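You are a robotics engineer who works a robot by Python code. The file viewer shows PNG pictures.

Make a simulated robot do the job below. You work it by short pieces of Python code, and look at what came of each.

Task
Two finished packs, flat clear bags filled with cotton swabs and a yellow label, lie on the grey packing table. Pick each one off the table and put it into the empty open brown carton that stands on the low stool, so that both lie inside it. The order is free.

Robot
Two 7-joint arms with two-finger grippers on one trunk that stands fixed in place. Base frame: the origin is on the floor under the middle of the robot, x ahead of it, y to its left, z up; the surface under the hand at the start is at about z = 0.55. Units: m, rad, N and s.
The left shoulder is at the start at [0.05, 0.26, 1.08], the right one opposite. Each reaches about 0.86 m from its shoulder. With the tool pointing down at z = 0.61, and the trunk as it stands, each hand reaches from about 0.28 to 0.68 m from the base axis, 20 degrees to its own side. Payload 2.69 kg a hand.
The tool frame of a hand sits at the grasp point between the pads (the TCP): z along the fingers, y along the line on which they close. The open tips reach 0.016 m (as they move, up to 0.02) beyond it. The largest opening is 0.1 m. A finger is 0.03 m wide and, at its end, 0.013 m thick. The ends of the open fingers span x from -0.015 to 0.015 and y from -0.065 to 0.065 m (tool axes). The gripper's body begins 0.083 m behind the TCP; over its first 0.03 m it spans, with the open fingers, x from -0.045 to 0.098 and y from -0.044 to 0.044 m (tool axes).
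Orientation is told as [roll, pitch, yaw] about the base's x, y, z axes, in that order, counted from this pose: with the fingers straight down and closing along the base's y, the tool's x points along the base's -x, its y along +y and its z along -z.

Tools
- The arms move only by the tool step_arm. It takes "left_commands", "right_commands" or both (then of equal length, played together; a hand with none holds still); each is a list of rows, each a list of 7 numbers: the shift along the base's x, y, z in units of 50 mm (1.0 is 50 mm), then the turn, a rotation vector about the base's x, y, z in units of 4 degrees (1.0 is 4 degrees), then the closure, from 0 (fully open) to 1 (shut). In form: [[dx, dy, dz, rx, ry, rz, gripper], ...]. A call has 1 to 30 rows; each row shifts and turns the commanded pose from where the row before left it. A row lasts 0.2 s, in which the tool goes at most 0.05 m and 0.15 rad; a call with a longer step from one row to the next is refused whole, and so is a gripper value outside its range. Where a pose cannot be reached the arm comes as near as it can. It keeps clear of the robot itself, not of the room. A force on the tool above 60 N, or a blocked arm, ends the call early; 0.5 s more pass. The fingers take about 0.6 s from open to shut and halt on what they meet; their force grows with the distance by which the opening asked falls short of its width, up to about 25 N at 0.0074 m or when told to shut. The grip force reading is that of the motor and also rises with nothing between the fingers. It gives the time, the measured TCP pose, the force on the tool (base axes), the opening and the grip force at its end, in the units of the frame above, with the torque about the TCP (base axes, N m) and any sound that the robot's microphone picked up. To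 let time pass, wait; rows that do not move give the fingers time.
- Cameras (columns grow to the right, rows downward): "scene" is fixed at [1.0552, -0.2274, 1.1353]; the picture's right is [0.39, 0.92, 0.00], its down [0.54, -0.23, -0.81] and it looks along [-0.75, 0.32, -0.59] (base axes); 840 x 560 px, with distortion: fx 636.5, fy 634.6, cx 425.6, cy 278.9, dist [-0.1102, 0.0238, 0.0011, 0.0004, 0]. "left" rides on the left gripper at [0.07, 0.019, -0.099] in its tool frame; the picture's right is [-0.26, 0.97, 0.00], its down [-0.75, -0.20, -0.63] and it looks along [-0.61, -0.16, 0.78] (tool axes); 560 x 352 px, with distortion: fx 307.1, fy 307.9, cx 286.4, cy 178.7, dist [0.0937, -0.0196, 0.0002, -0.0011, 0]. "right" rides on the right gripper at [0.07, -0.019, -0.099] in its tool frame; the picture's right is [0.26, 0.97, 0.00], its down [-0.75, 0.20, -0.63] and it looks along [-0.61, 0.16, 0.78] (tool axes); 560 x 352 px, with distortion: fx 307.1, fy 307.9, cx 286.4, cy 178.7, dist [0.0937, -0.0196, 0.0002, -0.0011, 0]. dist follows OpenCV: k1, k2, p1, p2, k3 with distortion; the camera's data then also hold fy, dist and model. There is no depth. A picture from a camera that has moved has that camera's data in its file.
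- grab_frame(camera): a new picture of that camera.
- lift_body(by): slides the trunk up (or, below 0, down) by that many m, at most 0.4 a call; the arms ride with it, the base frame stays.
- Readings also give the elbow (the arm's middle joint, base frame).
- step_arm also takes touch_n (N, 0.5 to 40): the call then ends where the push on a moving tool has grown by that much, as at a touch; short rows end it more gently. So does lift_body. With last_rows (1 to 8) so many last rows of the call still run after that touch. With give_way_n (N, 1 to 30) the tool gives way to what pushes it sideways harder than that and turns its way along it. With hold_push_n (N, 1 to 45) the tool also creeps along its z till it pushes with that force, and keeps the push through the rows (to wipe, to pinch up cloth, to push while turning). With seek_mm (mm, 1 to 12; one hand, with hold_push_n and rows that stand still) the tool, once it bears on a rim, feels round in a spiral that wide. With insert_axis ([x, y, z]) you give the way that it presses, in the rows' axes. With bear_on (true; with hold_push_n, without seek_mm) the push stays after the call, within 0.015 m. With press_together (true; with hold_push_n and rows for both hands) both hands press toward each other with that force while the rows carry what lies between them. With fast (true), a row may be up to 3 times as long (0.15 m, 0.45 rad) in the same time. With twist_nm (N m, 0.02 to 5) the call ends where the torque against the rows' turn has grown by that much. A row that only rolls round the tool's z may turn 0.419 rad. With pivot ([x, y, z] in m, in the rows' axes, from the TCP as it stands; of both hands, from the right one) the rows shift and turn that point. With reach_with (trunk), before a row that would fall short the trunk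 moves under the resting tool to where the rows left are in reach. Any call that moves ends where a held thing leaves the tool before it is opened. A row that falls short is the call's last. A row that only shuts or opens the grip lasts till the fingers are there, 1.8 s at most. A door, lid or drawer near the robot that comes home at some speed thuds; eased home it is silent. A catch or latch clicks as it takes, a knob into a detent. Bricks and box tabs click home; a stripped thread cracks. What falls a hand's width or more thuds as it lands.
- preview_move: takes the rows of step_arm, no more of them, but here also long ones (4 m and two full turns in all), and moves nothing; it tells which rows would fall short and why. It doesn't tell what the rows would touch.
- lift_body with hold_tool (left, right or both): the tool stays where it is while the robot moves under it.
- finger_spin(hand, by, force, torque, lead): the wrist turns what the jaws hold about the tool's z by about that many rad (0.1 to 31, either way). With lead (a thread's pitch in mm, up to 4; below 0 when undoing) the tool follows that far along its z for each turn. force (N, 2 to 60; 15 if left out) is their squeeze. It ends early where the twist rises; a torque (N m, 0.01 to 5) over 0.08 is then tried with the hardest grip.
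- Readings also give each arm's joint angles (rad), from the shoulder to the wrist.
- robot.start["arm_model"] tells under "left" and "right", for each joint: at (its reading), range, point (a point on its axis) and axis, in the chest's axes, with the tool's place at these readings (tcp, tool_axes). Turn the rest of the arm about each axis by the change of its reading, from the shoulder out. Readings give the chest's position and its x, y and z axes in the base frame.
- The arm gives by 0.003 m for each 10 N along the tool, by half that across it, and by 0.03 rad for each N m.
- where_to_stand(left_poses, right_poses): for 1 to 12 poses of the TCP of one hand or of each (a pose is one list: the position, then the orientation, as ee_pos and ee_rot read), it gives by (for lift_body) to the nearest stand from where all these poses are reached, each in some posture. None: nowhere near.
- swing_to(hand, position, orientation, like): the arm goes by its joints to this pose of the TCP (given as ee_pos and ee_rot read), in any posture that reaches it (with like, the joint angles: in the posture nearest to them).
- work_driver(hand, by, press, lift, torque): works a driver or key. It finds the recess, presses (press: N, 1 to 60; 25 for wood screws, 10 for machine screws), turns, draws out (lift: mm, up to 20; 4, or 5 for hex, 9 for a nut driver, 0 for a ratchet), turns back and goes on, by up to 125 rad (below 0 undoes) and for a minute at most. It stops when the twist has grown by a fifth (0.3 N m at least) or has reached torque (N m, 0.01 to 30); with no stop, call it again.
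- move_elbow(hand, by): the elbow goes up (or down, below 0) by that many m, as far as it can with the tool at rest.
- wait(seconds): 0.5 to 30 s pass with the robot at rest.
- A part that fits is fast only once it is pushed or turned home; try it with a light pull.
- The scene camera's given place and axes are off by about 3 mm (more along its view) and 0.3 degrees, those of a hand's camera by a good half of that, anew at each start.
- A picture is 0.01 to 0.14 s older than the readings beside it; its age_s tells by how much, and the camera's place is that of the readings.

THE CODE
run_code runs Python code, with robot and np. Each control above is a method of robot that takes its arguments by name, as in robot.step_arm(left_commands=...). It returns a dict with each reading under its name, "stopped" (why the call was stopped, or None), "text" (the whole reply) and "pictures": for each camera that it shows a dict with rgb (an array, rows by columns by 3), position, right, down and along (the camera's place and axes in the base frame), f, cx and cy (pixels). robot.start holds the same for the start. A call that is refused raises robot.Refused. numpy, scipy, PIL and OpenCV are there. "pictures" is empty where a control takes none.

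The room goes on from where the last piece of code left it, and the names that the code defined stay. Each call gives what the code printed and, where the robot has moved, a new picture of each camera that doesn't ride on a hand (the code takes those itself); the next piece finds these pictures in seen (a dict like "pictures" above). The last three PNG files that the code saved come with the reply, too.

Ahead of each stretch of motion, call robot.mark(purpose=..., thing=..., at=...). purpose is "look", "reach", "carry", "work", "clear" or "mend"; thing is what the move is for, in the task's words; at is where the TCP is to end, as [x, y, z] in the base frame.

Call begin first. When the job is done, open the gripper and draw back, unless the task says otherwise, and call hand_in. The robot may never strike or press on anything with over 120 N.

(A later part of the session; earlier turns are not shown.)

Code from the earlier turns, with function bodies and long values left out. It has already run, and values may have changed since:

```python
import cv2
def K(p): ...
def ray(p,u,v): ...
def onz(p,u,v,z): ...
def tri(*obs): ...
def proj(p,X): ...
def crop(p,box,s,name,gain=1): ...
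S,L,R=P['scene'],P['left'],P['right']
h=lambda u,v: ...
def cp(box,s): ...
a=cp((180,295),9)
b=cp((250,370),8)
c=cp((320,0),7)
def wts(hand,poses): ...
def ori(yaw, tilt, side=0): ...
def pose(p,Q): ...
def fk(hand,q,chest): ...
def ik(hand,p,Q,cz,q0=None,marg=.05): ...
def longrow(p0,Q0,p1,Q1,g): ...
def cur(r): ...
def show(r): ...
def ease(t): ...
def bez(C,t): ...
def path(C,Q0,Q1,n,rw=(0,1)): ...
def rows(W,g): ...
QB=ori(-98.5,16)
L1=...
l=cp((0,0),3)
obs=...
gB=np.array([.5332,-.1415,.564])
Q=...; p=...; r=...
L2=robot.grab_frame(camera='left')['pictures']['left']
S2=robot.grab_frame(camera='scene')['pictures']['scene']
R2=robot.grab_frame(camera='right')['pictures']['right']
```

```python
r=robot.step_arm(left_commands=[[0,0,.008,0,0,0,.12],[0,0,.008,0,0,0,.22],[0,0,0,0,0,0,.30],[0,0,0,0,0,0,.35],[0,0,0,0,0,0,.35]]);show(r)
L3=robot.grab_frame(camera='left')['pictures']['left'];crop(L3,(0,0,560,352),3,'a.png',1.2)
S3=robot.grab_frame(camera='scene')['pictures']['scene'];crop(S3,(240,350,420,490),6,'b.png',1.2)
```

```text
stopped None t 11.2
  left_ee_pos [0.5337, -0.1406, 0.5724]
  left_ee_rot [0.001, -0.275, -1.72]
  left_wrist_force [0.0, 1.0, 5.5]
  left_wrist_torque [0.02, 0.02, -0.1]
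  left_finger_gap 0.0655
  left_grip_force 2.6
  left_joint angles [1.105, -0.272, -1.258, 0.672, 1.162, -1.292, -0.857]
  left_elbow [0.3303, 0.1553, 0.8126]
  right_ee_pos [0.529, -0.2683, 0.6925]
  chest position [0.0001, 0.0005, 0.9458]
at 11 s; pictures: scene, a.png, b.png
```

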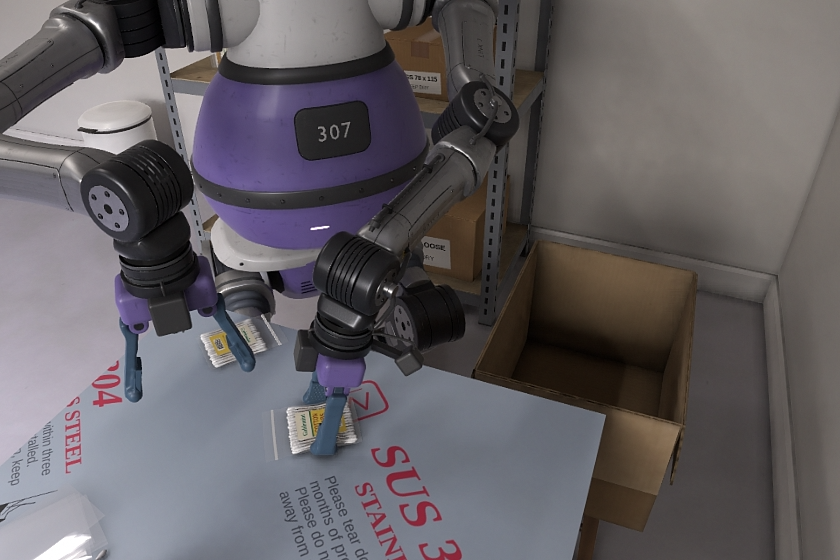

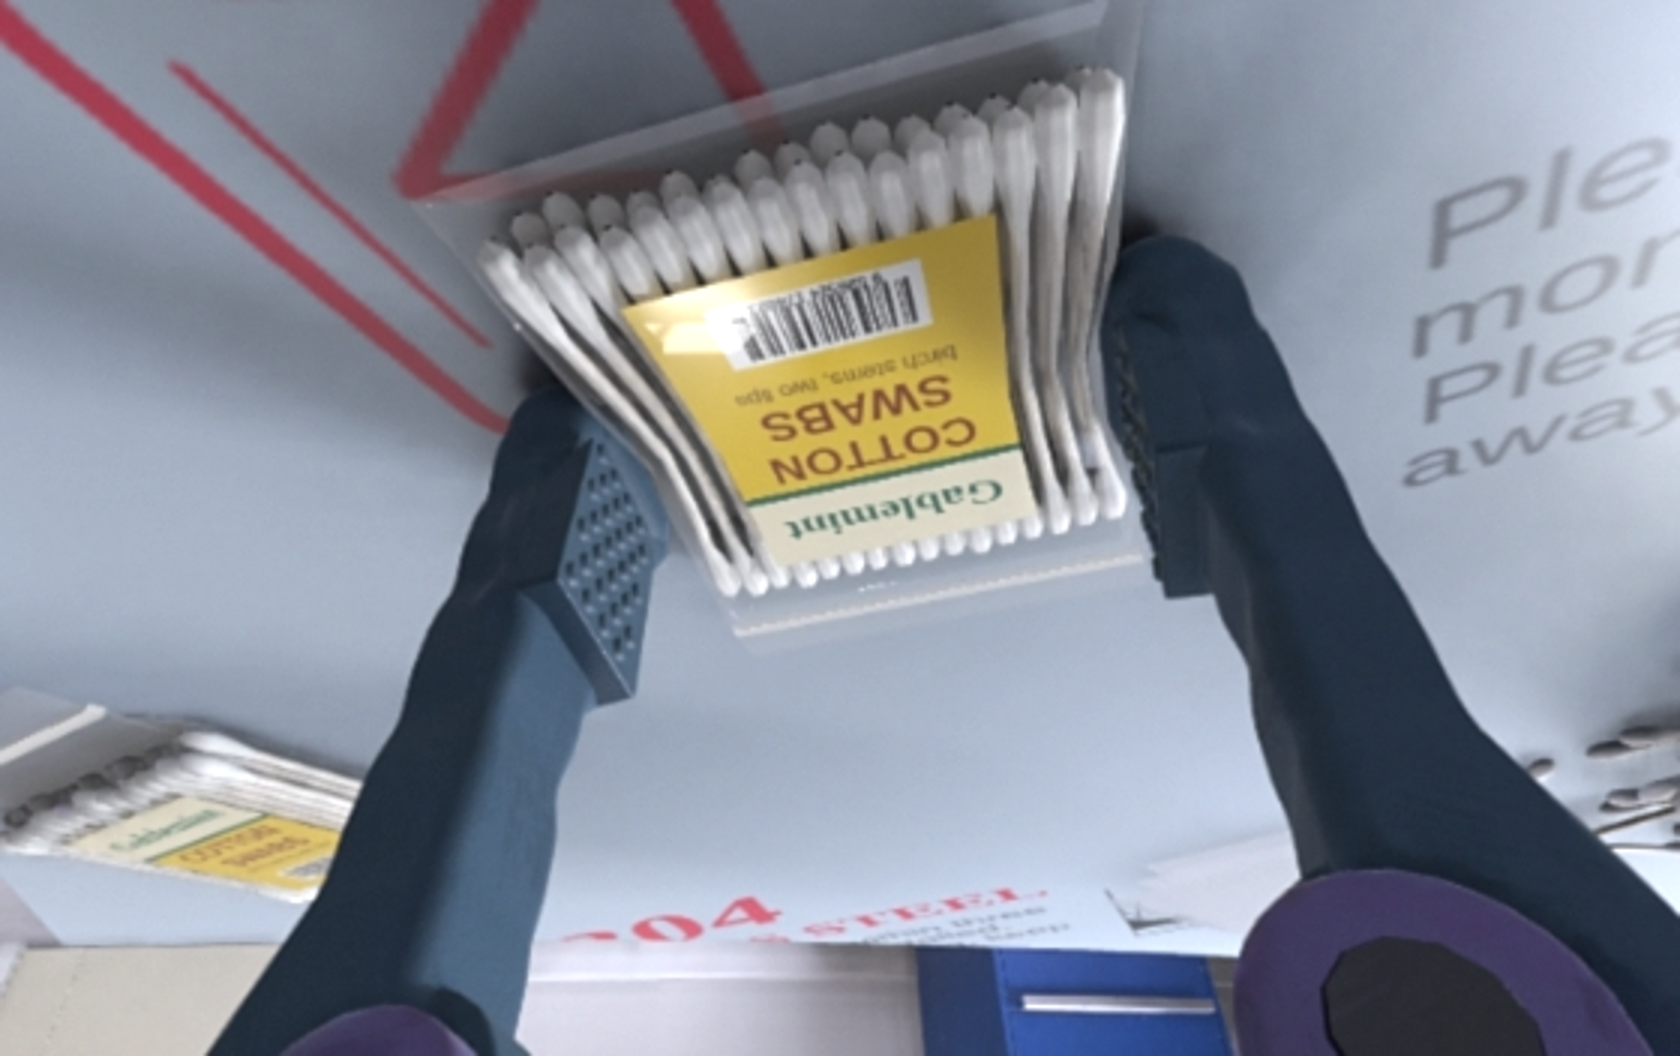

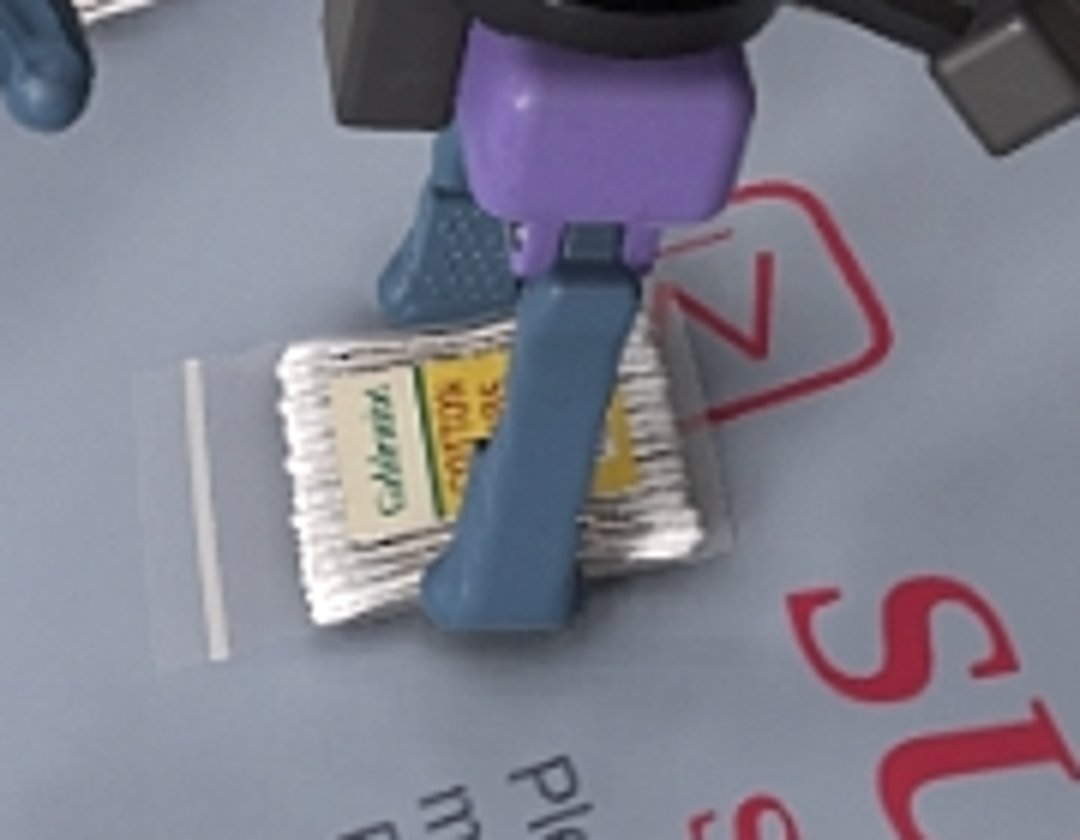

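```python
CC=np.array([.469,.309]);sa=np.array([.7096,-.7046]);wa=np.array([.7046,.7096])
def cpos(s,w,z): return np.r_[CC+s*sa+w*wa,z]
plB=cpos(.07,-.04,.312);G=.39
robot.mark(purpose='carry',thing='first pack of cotton swabs',at=plB.tolist())
p,Q=cur(r);p=p-[0,0,.002]
rr=[[0,0,0,0,0,0,G],[0,0,0,0,0,0,G]]+rows(path([p,p+[0,0,.035],p+[0,.02,.055]],QB,QB,6),G)
r=robot.step_arm(left_commands=rr);show(r)
L3=robot.grab_frame(camera='left')['pictures']['left'];crop(L3,(0,0,560,352),2,'a.png',1.2)
S3=robot.grab_frame(camera='scene')['pictures']['scene'];crop(S3,(240,320,440,490),5,'b.png',1.2)
```

```text
max step 0.014456142506067882 0.0
stopped None t 13.5
  left_ee_pos [0.5344, -0.1204, 0.6242]
  left_ee_rot [0.001, -0.275, -1.72]
  left_wrist_force [0.1, 0.3, -0.8]
  left_wrist_torque [0.02, -0.01, 0.02]
  left_finger_gap 0.0597
  left_grip_force 0.2
  left_joint angles [1.148, -0.162, -1.218, 0.897, 1.175, -1.414, -0.763]
  left_elbow [0.3479, 0.186, 0.8195]
  right_ee_pos [0.5292, -0.2685, 0.6922]
  chest position [0.0005, 0.0004, 0.9458]
at 14 s; pictures: scene, a.png, b.png
```

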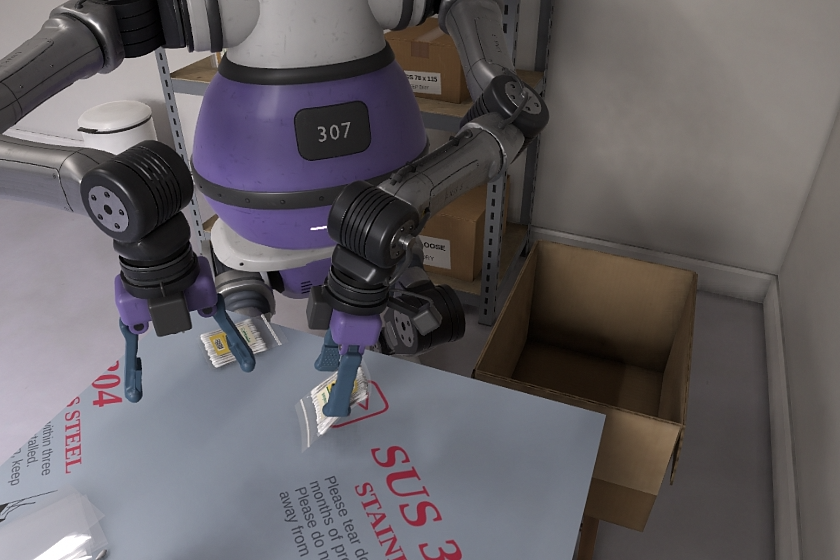

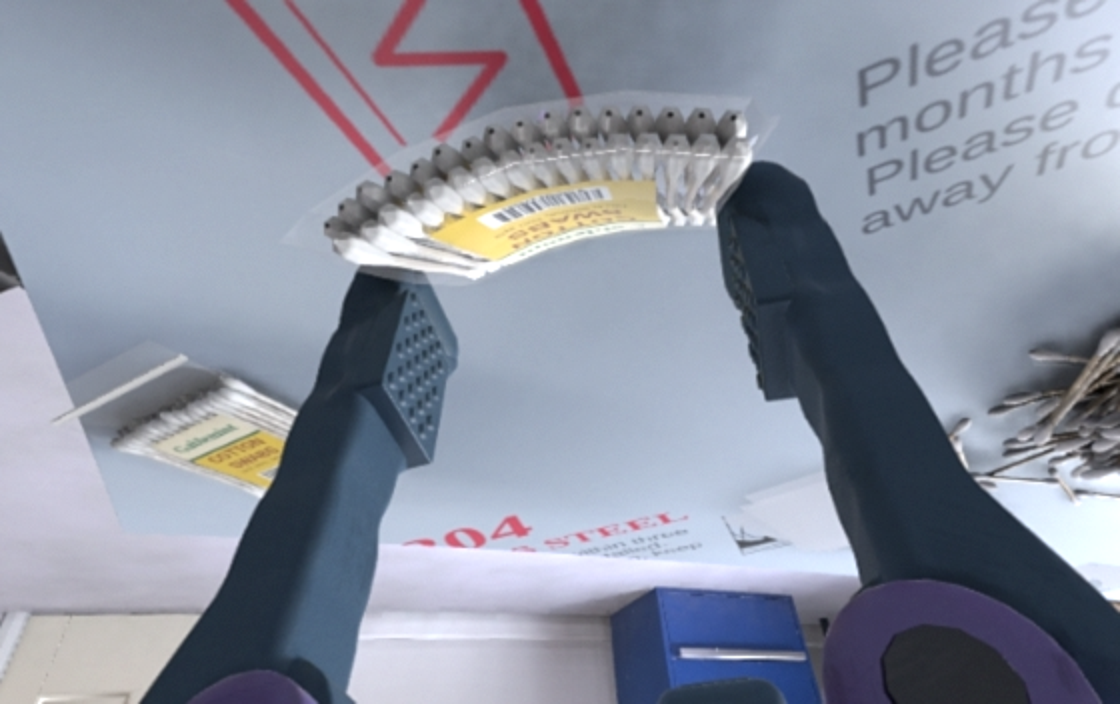

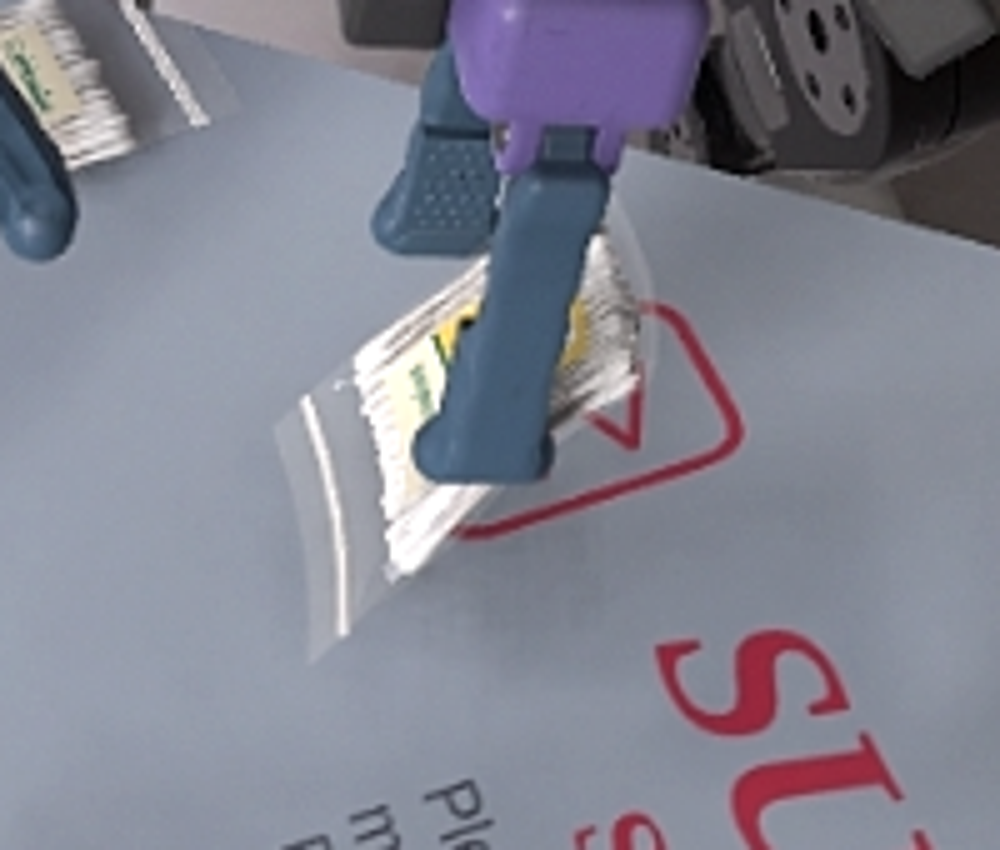

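```python
L4=robot.grab_frame(camera='left')['pictures']['left'];crop(L4,(130,30,430,200),5,'a.png',1.3)
r4=robot.grab_frame(camera='right');R4=r4['pictures']['right'];crop(R4,(330,0,560,220),5,'b.png',1.4)
print(r4['text'][:300])
s_=cp((240,320),5)
for q in [(310,664),(276,428),(343,635),(305,397)]:
    print([onz(S3,*s_(*q),z) for z in (.546,.555,.565)])
```

```text
taken
[array([ 0.5639, -0.1744,  0.546 ]), array([ 0.5714, -0.1752,  0.555 ]), array([ 0.5798, -0.1761,  0.565 ])]
[array([ 0.4881, -0.1636,  0.546 ]), array([ 0.4968, -0.1646,  0.555 ]), array([ 0.5064, -0.1657,  0.565 ])]
[array([ 0.5585, -0.165 ,  0.546 ]), array([ 0.5661, -0.166 ,  0.555 ]), array([ 0.5745, -0.167 ,  0.565 ])]
[array([ 0.4806, -0.1542,  0.546 ]), array([ 0.4893, -0.1554,  0.555 ]), array([ 0.4991, -0.1566,  0.565 ])]
at 14 s; pictures: a.png, b.png
```

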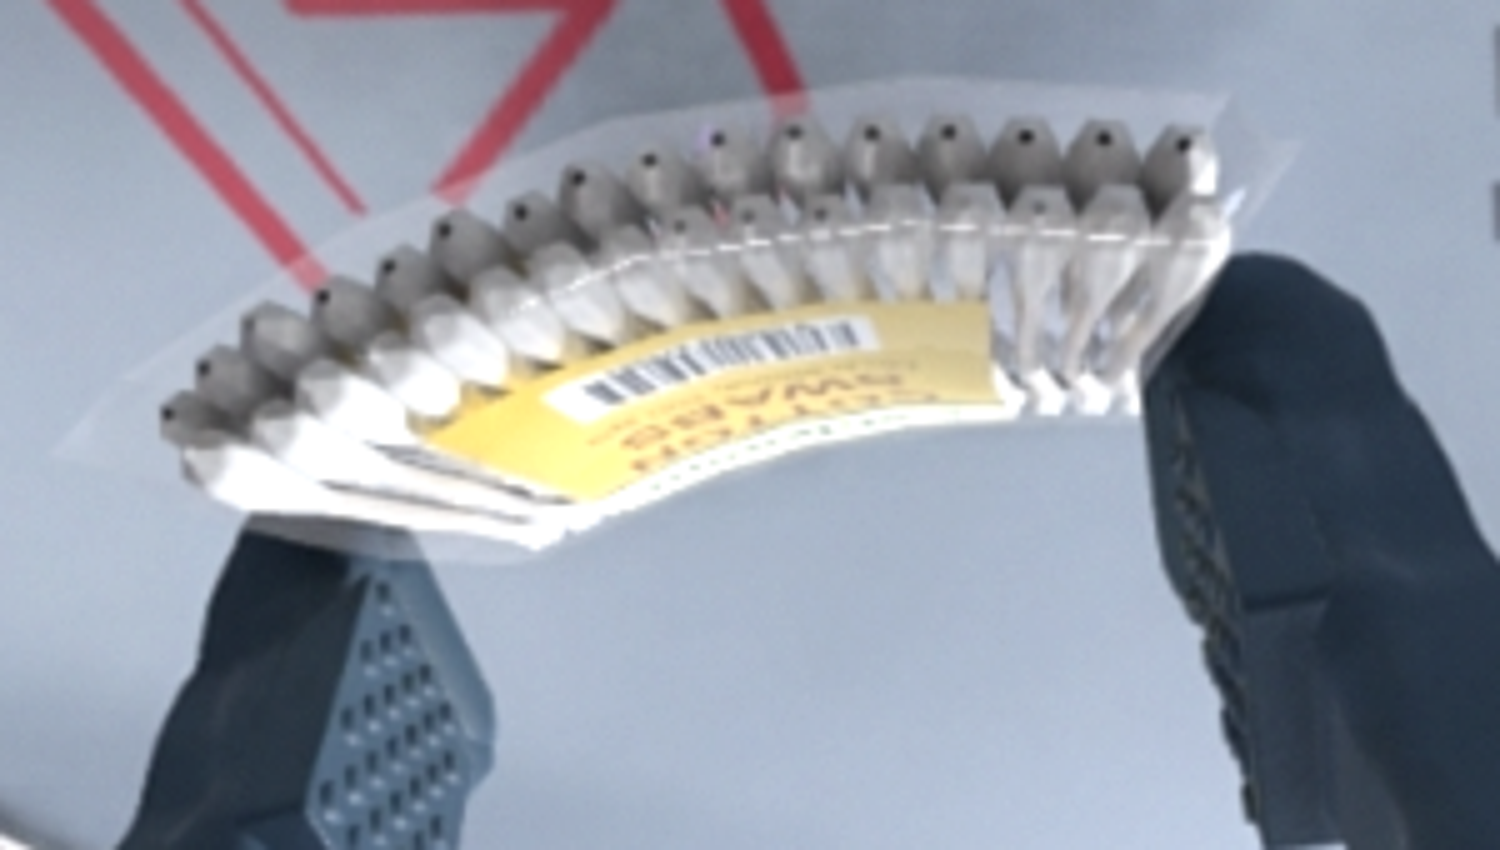

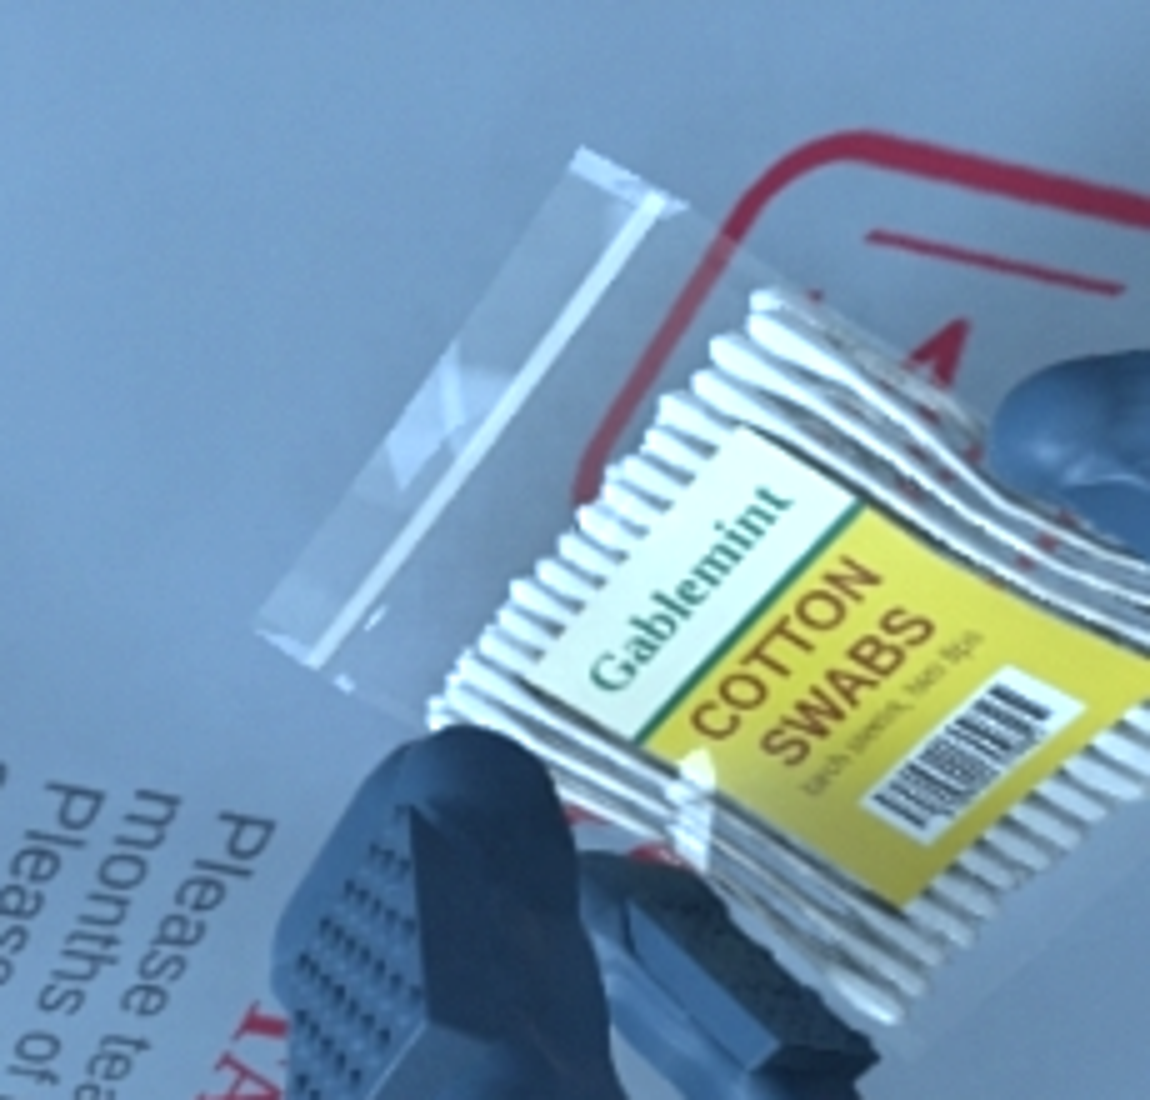

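```python
r_=cp((330,0),5)
for q1,q2 in [((310,664),(254,628)),((276,428),(583,146)),((343,635),(313,667)),((305,397),(658,196))]:
    print(tri((S3,*s_(*q1)),(R4,*r_(*q2))))
L5=robot.grab_frame(camera='left')['pictures']['left']
def flow(A,B,box):
    g=lambda p:cv2.cvtColor(p['rgb'],cv2.COLOR_RGB2GRAY)
    m=np.zeros(g(A).shape,np.uint8);m[box[1]:box[3],box[0]:box[2]]=255
    f=cv2.goodFeaturesToTrack(g(A),30,.02,4,mask=m);f2,st,_=cv2.calcOpticalFlowPyrLK(g(A),g(B),f,None)
    return np.median((f2-f)[st[:,0]==1],axis=0)
print(flow(L3,L4,(220,70,350,110)),flow(L4,L5,(220,70,350,110)))
def clear(q,cz=.9458):
    x,Rm,pts=fk('left',q,np.array([0,0,cz]))
    ss=np.linspace(-.181,.181,40);ws=np.linspace(-.14,.14,30);zs=np.linspace(.29,.528,25)
    Wp=np.array([cpos(s,w,z) for z in zs for s,w in [(s,w) for s in ss for w in(-.135,.135)]+[(s,w) for s in(-.176,.176) for w in ws]])
    dist=lambda X:float(np.min(np.linalg.norm(Wp[None]-np.atleast_2d(X)[:,None],axis=2)).round(3))
    fa=np.linspace(pts[4],pts[5],20)
    body=np.array([x+Rm@[i,j,k] for i in(-.045,.098) for j in(-.044,.044) for k in(-.083,-.125)])
    tips=np.array([x+Rm@[0,j,.015] for j in(-.065,.065)])
    return dict(forearm_axis=dist(fa),body=dist(body),tips=dist(tips))
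for yaw,s,w,t in [(-45,.07,-.04,16),(-55,.07,-.03,16),(-60,.07,-.04,22),(-60,.07,-.04,28),(-45,.04,.05,16),(-45,.03,.055,12)]:
    q,e,pts=ik('left',cpos(s,w,.315),ori(yaw,t),.9458,r['left_joint angles']);print(yaw,s,w,t,q.round(2),round(e,4),pts[3],clear(q))
```

```text
(array([ 0.5702, -0.1754,  0.5533]), [0.0004, 0.0004])
(array([ 0.491 , -0.164 ,  0.5489]), [0.0, 0.0])
(array([ 0.5711, -0.1666,  0.561 ]), [0.0, 0.0])
(array([ 0.493 , -0.1557,  0.5589]), [0.0002, 0.0002])
[[0.0036 0.0043]] [[-0.0033 -0.0311]]
-45 0.07 -0.04 16 [ 0.53  0.46 -1.1   0.99  0.92 -0.76 -0.33] 0.0 [0.2111 0.391  0.6885] {'forearm_axis': 0.081, 'body': 0.051, 'tips': 0.03}
-55 0.07 -0.03 16 [ 0.58  0.45 -1.13  0.91  1.07 -0.76 -0.62] 0.0 [0.2232 0.3884 0.6952] {'forearm_axis': 0.093, 'body': 0.058, 'tips': 0.04}
-60 0.07 -0.04 22 [ 0.53  0.48 -1.08  0.94  1.19 -0.7  -0.83] 0.0 [0.2096 0.3962 0.6903] {'forearm_axis': 0.079, 'body': 0.05, 'tips': 0.031}
-60 0.07 -0.04 28 [ 0.47  0.48 -0.98  0.93  1.31 -0.66 -1.01] 0.0 [0.1957 0.3981 0.6831] {'forearm_axis': 0.063, 'body': 0.052, 'tips': 0.03}
-45 0.04 0.05 16 [ 0.63  0.44 -1.04  0.67  1.22 -0.74 -0.76] 0.0 [0.2382 0.3859 0.7049] {'forearm_axis': 0.085, 'body': 0.041, 'tips': 0.02}
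-45 0.03 0.055 12 [ 0.66  0.44 -1.08  0.64  1.19 -0.79 -0.72] 0.0 [0.2447 0.3839 0.7091] {'forearm_axis': 0.08, 'body': 0.036, 'tips': 0.015}
at 14 s; pictures: none, as the robot has not moved
```

```python
p,Q=cur(r)
r=robot.step_arm(left_commands=rows(path([p,p+[0,.015,.024],p+[-.003,.06,.028]],QB,QB,8),G));show(r)
L3=robot.grab_frame(camera='left')['pictures']['left'];crop(L3,(0,0,560,352),2,'a.png',1.2)
S3=robot.grab_frame(camera='scene')['pictures']['scene'];crop(S3,(280,280,480,450),6,'b.png',1.2)
R4=robot.grab_frame(camera='right')['pictures']['right'];crop(R4,(400,40,560,260),4,'c.png',1.4)
```

```text
max step 0.012604037058769148 0.0
stopped None t 15.7
  left_ee_pos [0.5313, -0.0619, 0.6525]
  left_ee_rot [0.001, -0.275, -1.72]
  left_wrist_force [0.2, -0.1, -0.2]
  left_wrist_torque [-0.03, -0.02, -0.01]
  left_finger_gap 0.0597
  left_grip_force 0.1
  left_joint angles [1.138, 0.035, -1.175, 1.164, 1.199, -1.508, -0.712]
  left_elbow [0.3528, 0.2545, 0.8181]
  right_ee_pos [0.5292, -0.2685, 0.6922]
  chest position [0.0005, 0.0004, 0.9458]
at 16 s; pictures: scene, a.png, b.png, c.png
```

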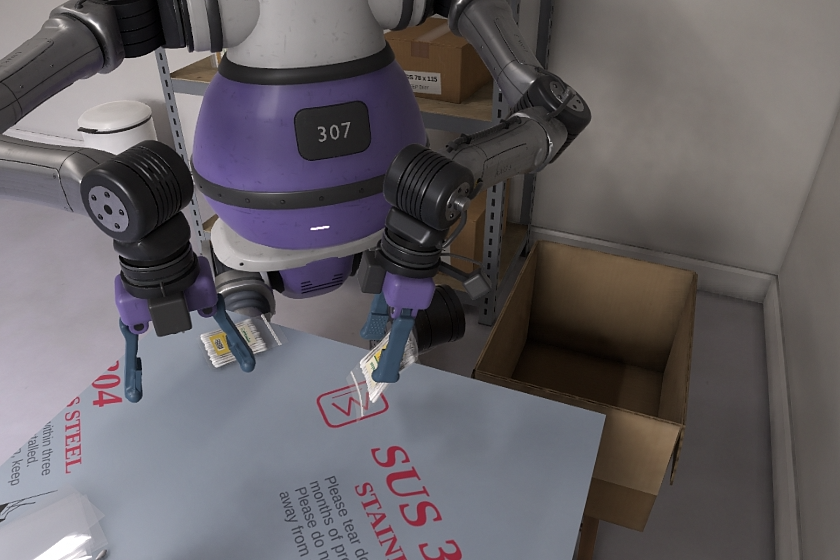

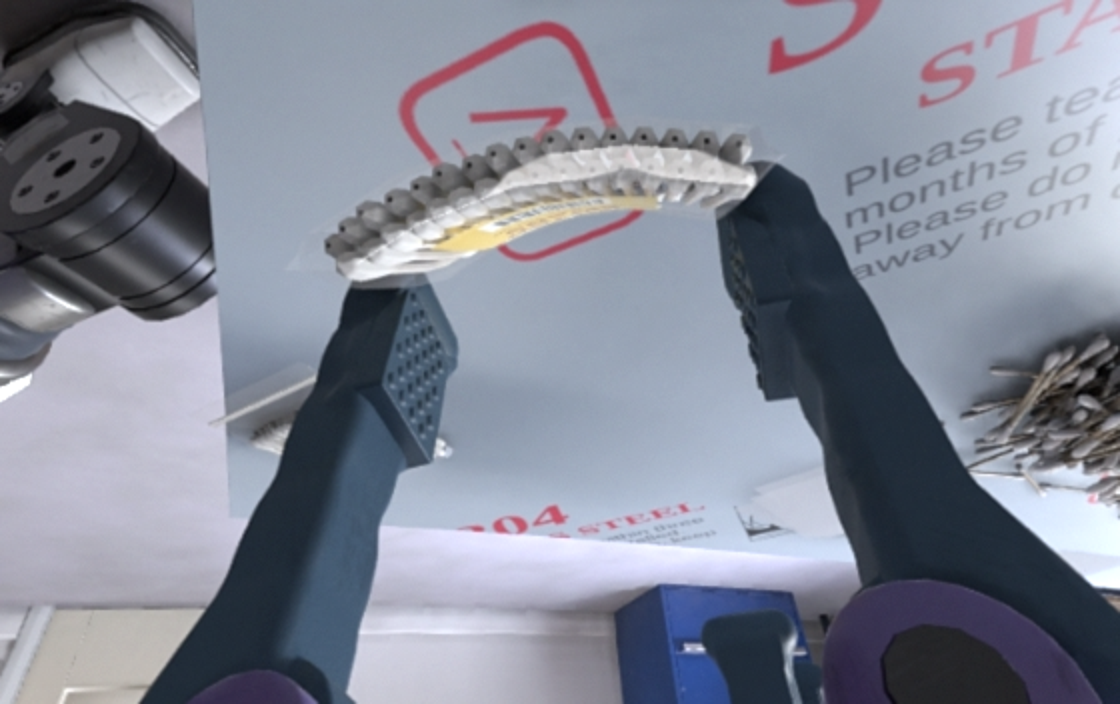

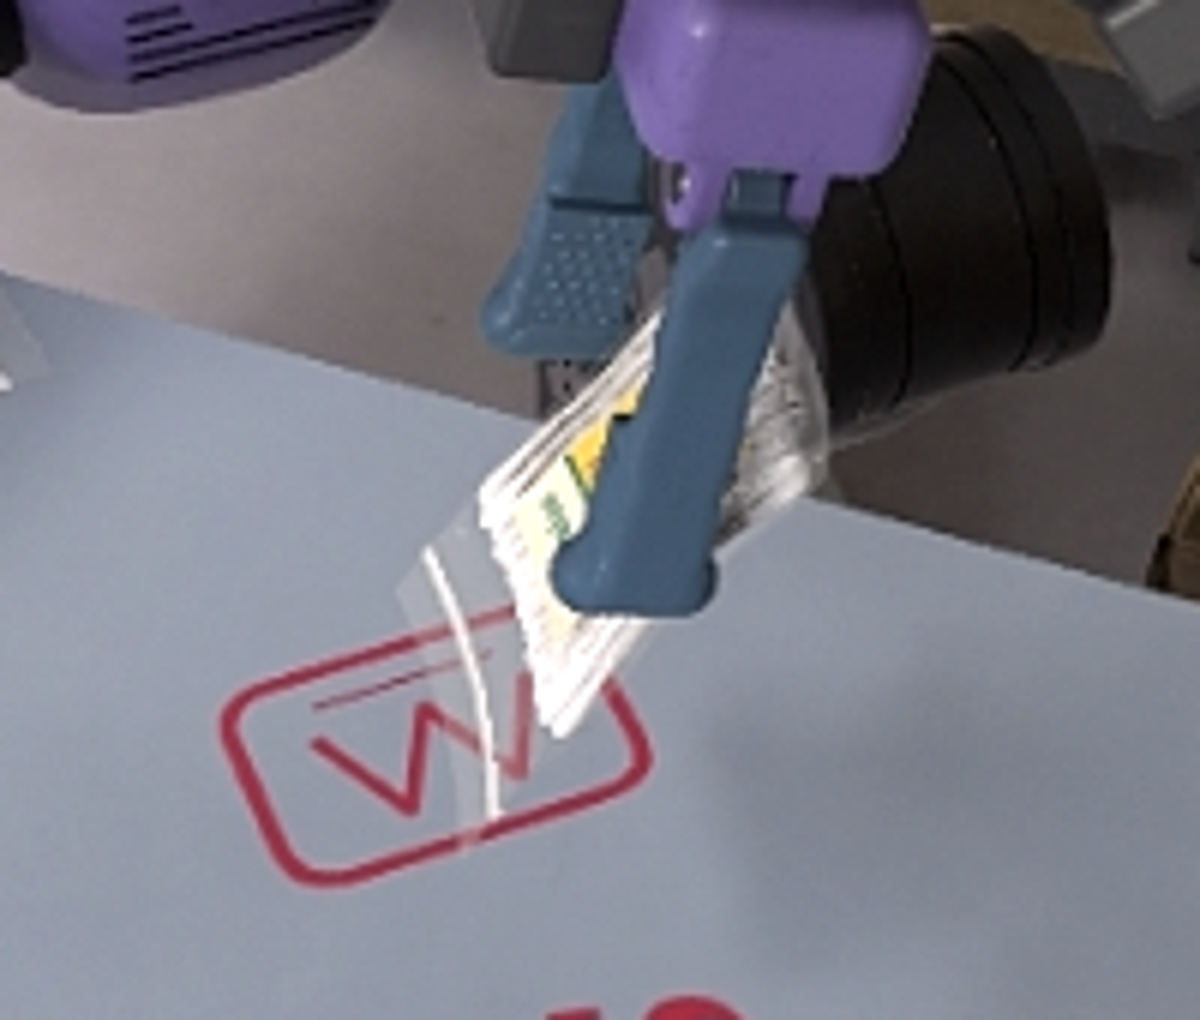

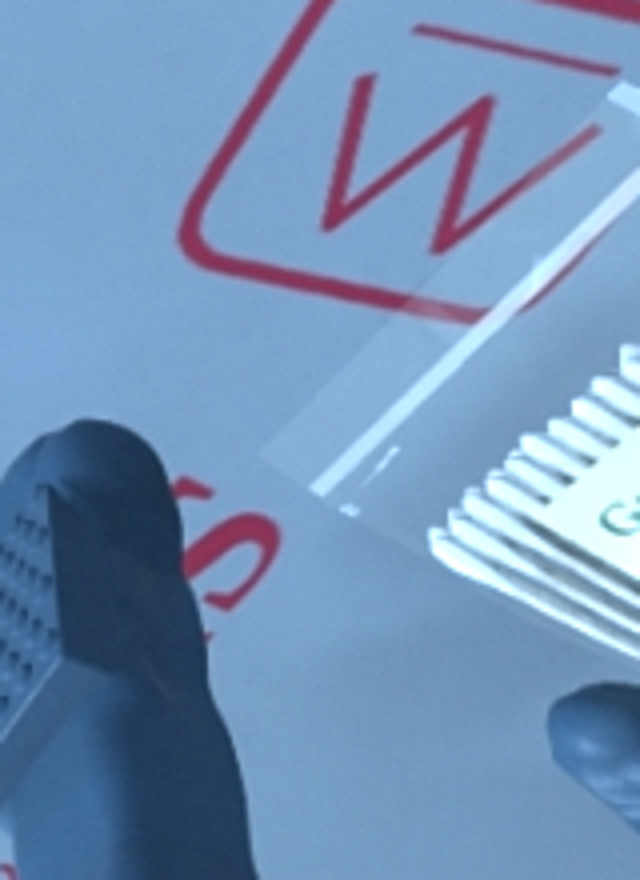

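```python
p,Q=cur(r)
QC=ori(-52,16);e1=cpos(.08,-.032,.385)
W=path([p,cpos(.10,-.035,.665),cpos(.07,-.03,.675),cpos(.075,-.03,.65),e1],QB,QC,26,rw=(0,.6))
q=r['left_joint angles'];ok=True
for x,Qx in W[6::2]:
    f=Qx.as_euler('xyz')[2];fl=x+[.045*np.cos(f),.045*np.sin(f),-.085]
    q,e,_=ik('left',x,Qx,.9458,q);cl=clear(q)
    sf=(fl[:2]-CC)@sa
    print(x,'flap s,z',round(sf,3),round(fl[2],3),cl)
    if sf>.155 and fl[2]<.555: ok=False
    if cl['forearm_axis']<.07 or cl['body']<.025 or cl['tips']<.02: ok=False
rr=rows(W,G);pv=robot.preview_move(left_commands=rr);print(pv['text'],ok)
if ok and 'every row' in pv['text']:
    r=robot.step_arm(left_commands=rr);show(r);print(clear(r['left_joint angles']))
    L3=robot.grab_frame(camera='left')['pictures']['left'];crop(L3,(0,0,560,352),2,'a.png',1.5)
```

```text
[0.5266 0.0115 0.656 ] flap s,z 0.286 0.571 {'forearm_axis': 0.284, 'body': 0.181, 'tips': 0.146}
[0.5228 0.0607 0.6586] flap s,z 0.252 0.574 {'forearm_axis': 0.286, 'body': 0.184, 'tips': 0.13}
[0.5175 0.1172 0.661 ] flap s,z 0.212 0.576 {'forearm_axis': 0.291, 'body': 0.189, 'tips': 0.12}
[0.5105 0.1779 0.6596] flap s,z 0.166 0.575 {'forearm_axis': 0.282, 'body': 0.193, 'tips': 0.117}
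[0.503  0.225  0.6254] flap s,z 0.128 0.54 {'forearm_axis': 0.267, 'body': 0.167, 'tips': 0.09}
[0.5018 0.2321 0.5648] flap s,z 0.122 0.48 {'forearm_axis': 0.234, 'body': 0.117, 'tips': 0.045}
[0.5021 0.2322 0.508 ] flap s,z 0.122 0.423 {'forearm_axis': 0.199, 'body': 0.082, 'tips': 0.039}
[0.5025 0.2313 0.4586] flap s,z 0.123 0.374 {'forearm_axis': 0.168, 'body': 0.062, 'tips': 0.039}
[0.5029 0.2306 0.4197] flap s,z 0.124 0.335 {'forearm_axis': 0.142, 'body': 0.057, 'tips': 0.039}
[0.5031 0.2301 0.3942] flap s,z 0.124 0.309 {'forearm_axis': 0.127, 'body': 0.057, 'tips': 0.038}
[0.5032 0.2299 0.385 ] flap s,z 0.125 0.3 {'forearm_axis': 0.123, 'body': 0.057, 'tips': 0.038}
max step 0.031120519348274568 0.07781403017808382
every row is in reach True
stopped None t 21.4
  left_ee_pos [0.5018, 0.2308, 0.3852]
  left_ee_rot [-0.002, -0.273, -0.909]
  left_wrist_force [-0.4, 0.2, -1.0]
  left_wrist_torque [-0.02, 0.02, 0.0]
  left_finger_gap 0.0597
  left_grip_force 0.1
  left_joint angles [0.609, 0.579, -1.122, 1.223, 0.981, -0.92, -0.361]
  left_elbow [0.2222, 0.4259, 0.7162]
  right_ee_pos [0.5292, -0.2684, 0.6922]
  chest position [0.0005, 0.0004, 0.9459]
{'forearm_axis': 0.123, 'body': 0.057, 'tips': 0.038}
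at 22 s; pictures: scene, a.png
```

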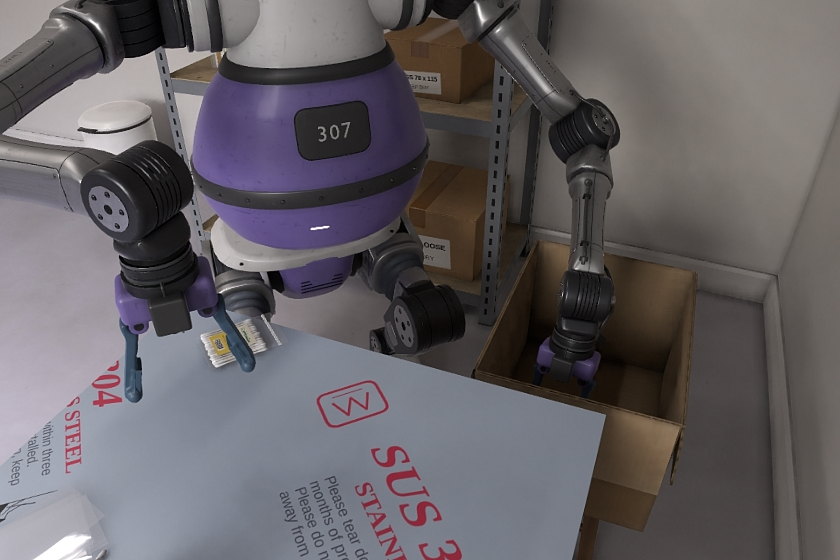

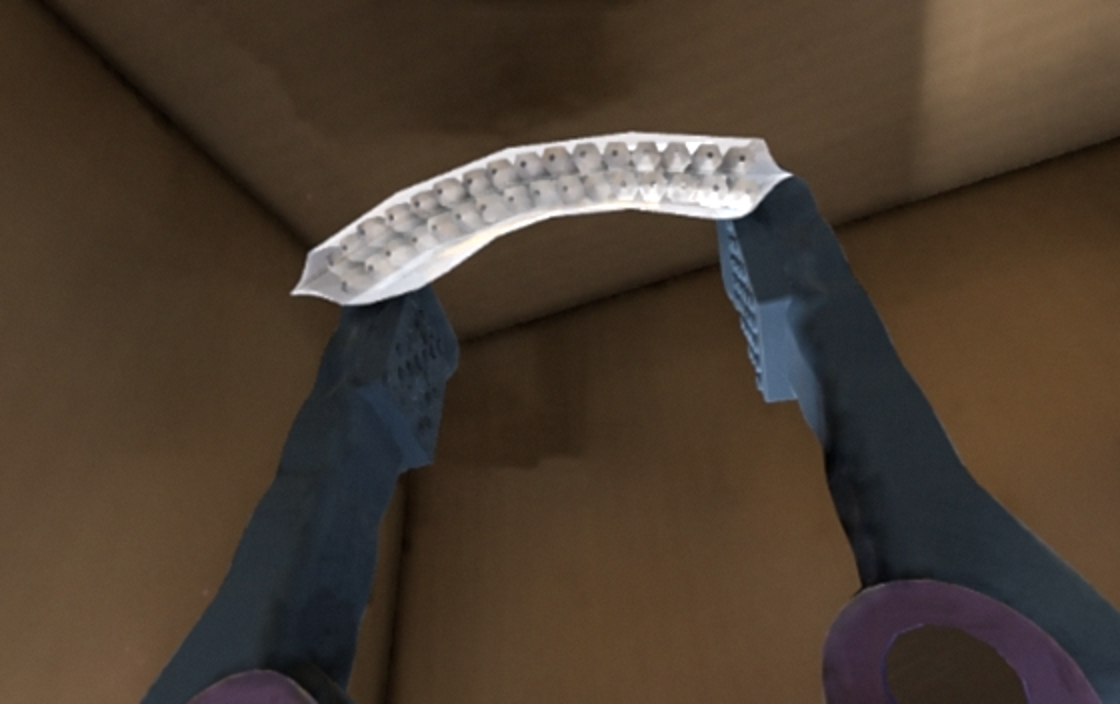

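```python
def sw(x): return np.round([(x[:2]-CC)@sa,(x[:2]-CC)@wa],4)
for z in [.275,.28,.285,.29,.295,.3]:
    print(z,[sw(onz(L3,*h(*q),z)) for q in [(45,3),(305,245),(465,338),(715,265),(1115,140)]])
```

```text
0.275 [array([ 0.0227, -0.1495]), array([ 0.1161, -0.15  ]), array([ 0.1947, -0.1248]), array([ 0.1984, -0.003 ]), array([0.1998, 0.1394])]
0.28 [array([ 0.0218, -0.1454]), array([ 0.1127, -0.146 ]), array([ 0.1892, -0.1215]), array([ 0.1928, -0.0029]), array([0.1942, 0.1356])]
0.285 [array([ 0.0209, -0.1414]), array([ 0.1093, -0.142 ]), array([ 0.1837, -0.1182]), array([ 0.1872, -0.0028]), array([0.1885, 0.1319])]
0.29 [array([ 0.02  , -0.1374]), array([ 0.1059, -0.138 ]), array([ 0.1782, -0.1148]), array([ 0.1816, -0.0028]), array([0.1829, 0.1281])]
0.295 [array([ 0.0192, -0.1334]), array([ 0.1025, -0.134 ]), array([ 0.1727, -0.1115]), array([ 0.176 , -0.0027]), array([0.1772, 0.1243])]
0.3 [array([ 0.0183, -0.1294]), array([ 0.0991, -0.1299]), array([ 0.1672, -0.1081]), array([ 0.1704, -0.0026]), array([0.1716, 0.1206])]
at 22 s; pictures: none, as the robot has not moved
```

```python
p,Q=cur(r)
plB=cpos(.062,-.036,.321)
robot.mark(purpose='carry',thing='first pack of cotton swabs',at=plB.tolist())
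r=robot.step_arm(left_commands=rows(path([p,cpos(.066,-.035,.355),plB],Q,ori(-49,15),8),G));show(r);print(clear(r['left_joint angles']))
L3=robot.grab_frame(camera='left')['pictures']['left'];crop(L3,(0,0,560,352),2,'a.png',1.5)
if r['stopped'] is None:
    robot.mark(purpose='clear',thing='first pack of cotton swabs',at=plB.tolist())
    r=robot.step_arm(left_commands=[[0,0,0,0,0,0,.28],[0,0,0,0,0,0,.14]]);show(r)
    L4=robot.grab_frame(camera='left')['pictures']['left'];crop(L4,(0,0,560,352),2,'b.png',1.5)
```

```text
max step 0.012219979843629915 0.010188200294104091
stopped None t 23.6
  left_ee_pos [0.4891, 0.2378, 0.3189]
  left_ee_rot [0.004, -0.27, -0.86]
  left_wrist_force [0.0, -0.6, 1.0]
  left_wrist_torque [-0.01, 0.01, 0.0]
  left_finger_gap 0.0597
  left_grip_force 0.1
  left_joint angles [0.546, 0.489, -1.122, 1.009, 0.972, -0.775, -0.421]
  left_elbow [0.211, 0.3984, 0.6956]
  right_ee_pos [0.5292, -0.2685, 0.6922]
  chest position [0.0005, 0.0004, 0.9459]
{'forearm_axis': 0.089, 'body': 0.054, 'tips': 0.035}
stopped None t 24.6
  left_ee_pos [0.4896, 0.24, 0.3199]
  left_ee_rot [0.004, -0.27, -0.86]
  left_wrist_force [0.1, -0.3, 0.4]
  left_wrist_torque [-0.03, 0.0, 0.03]
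  left_finger_gap 0.0856
  left_grip_force 0.1
  left_joint angles [0.546, 0.489, -1.122, 1.007, 0.976, -0.775, -0.424]
  left_elbow [0.211, 0.3984, 0.6956]
  right_ee_pos [0.5292, -0.2684, 0.6922]
  chest position [0.0005, 0.0004, 0.9459]
at 25 s; pictures: scene, a.png, b.png
```

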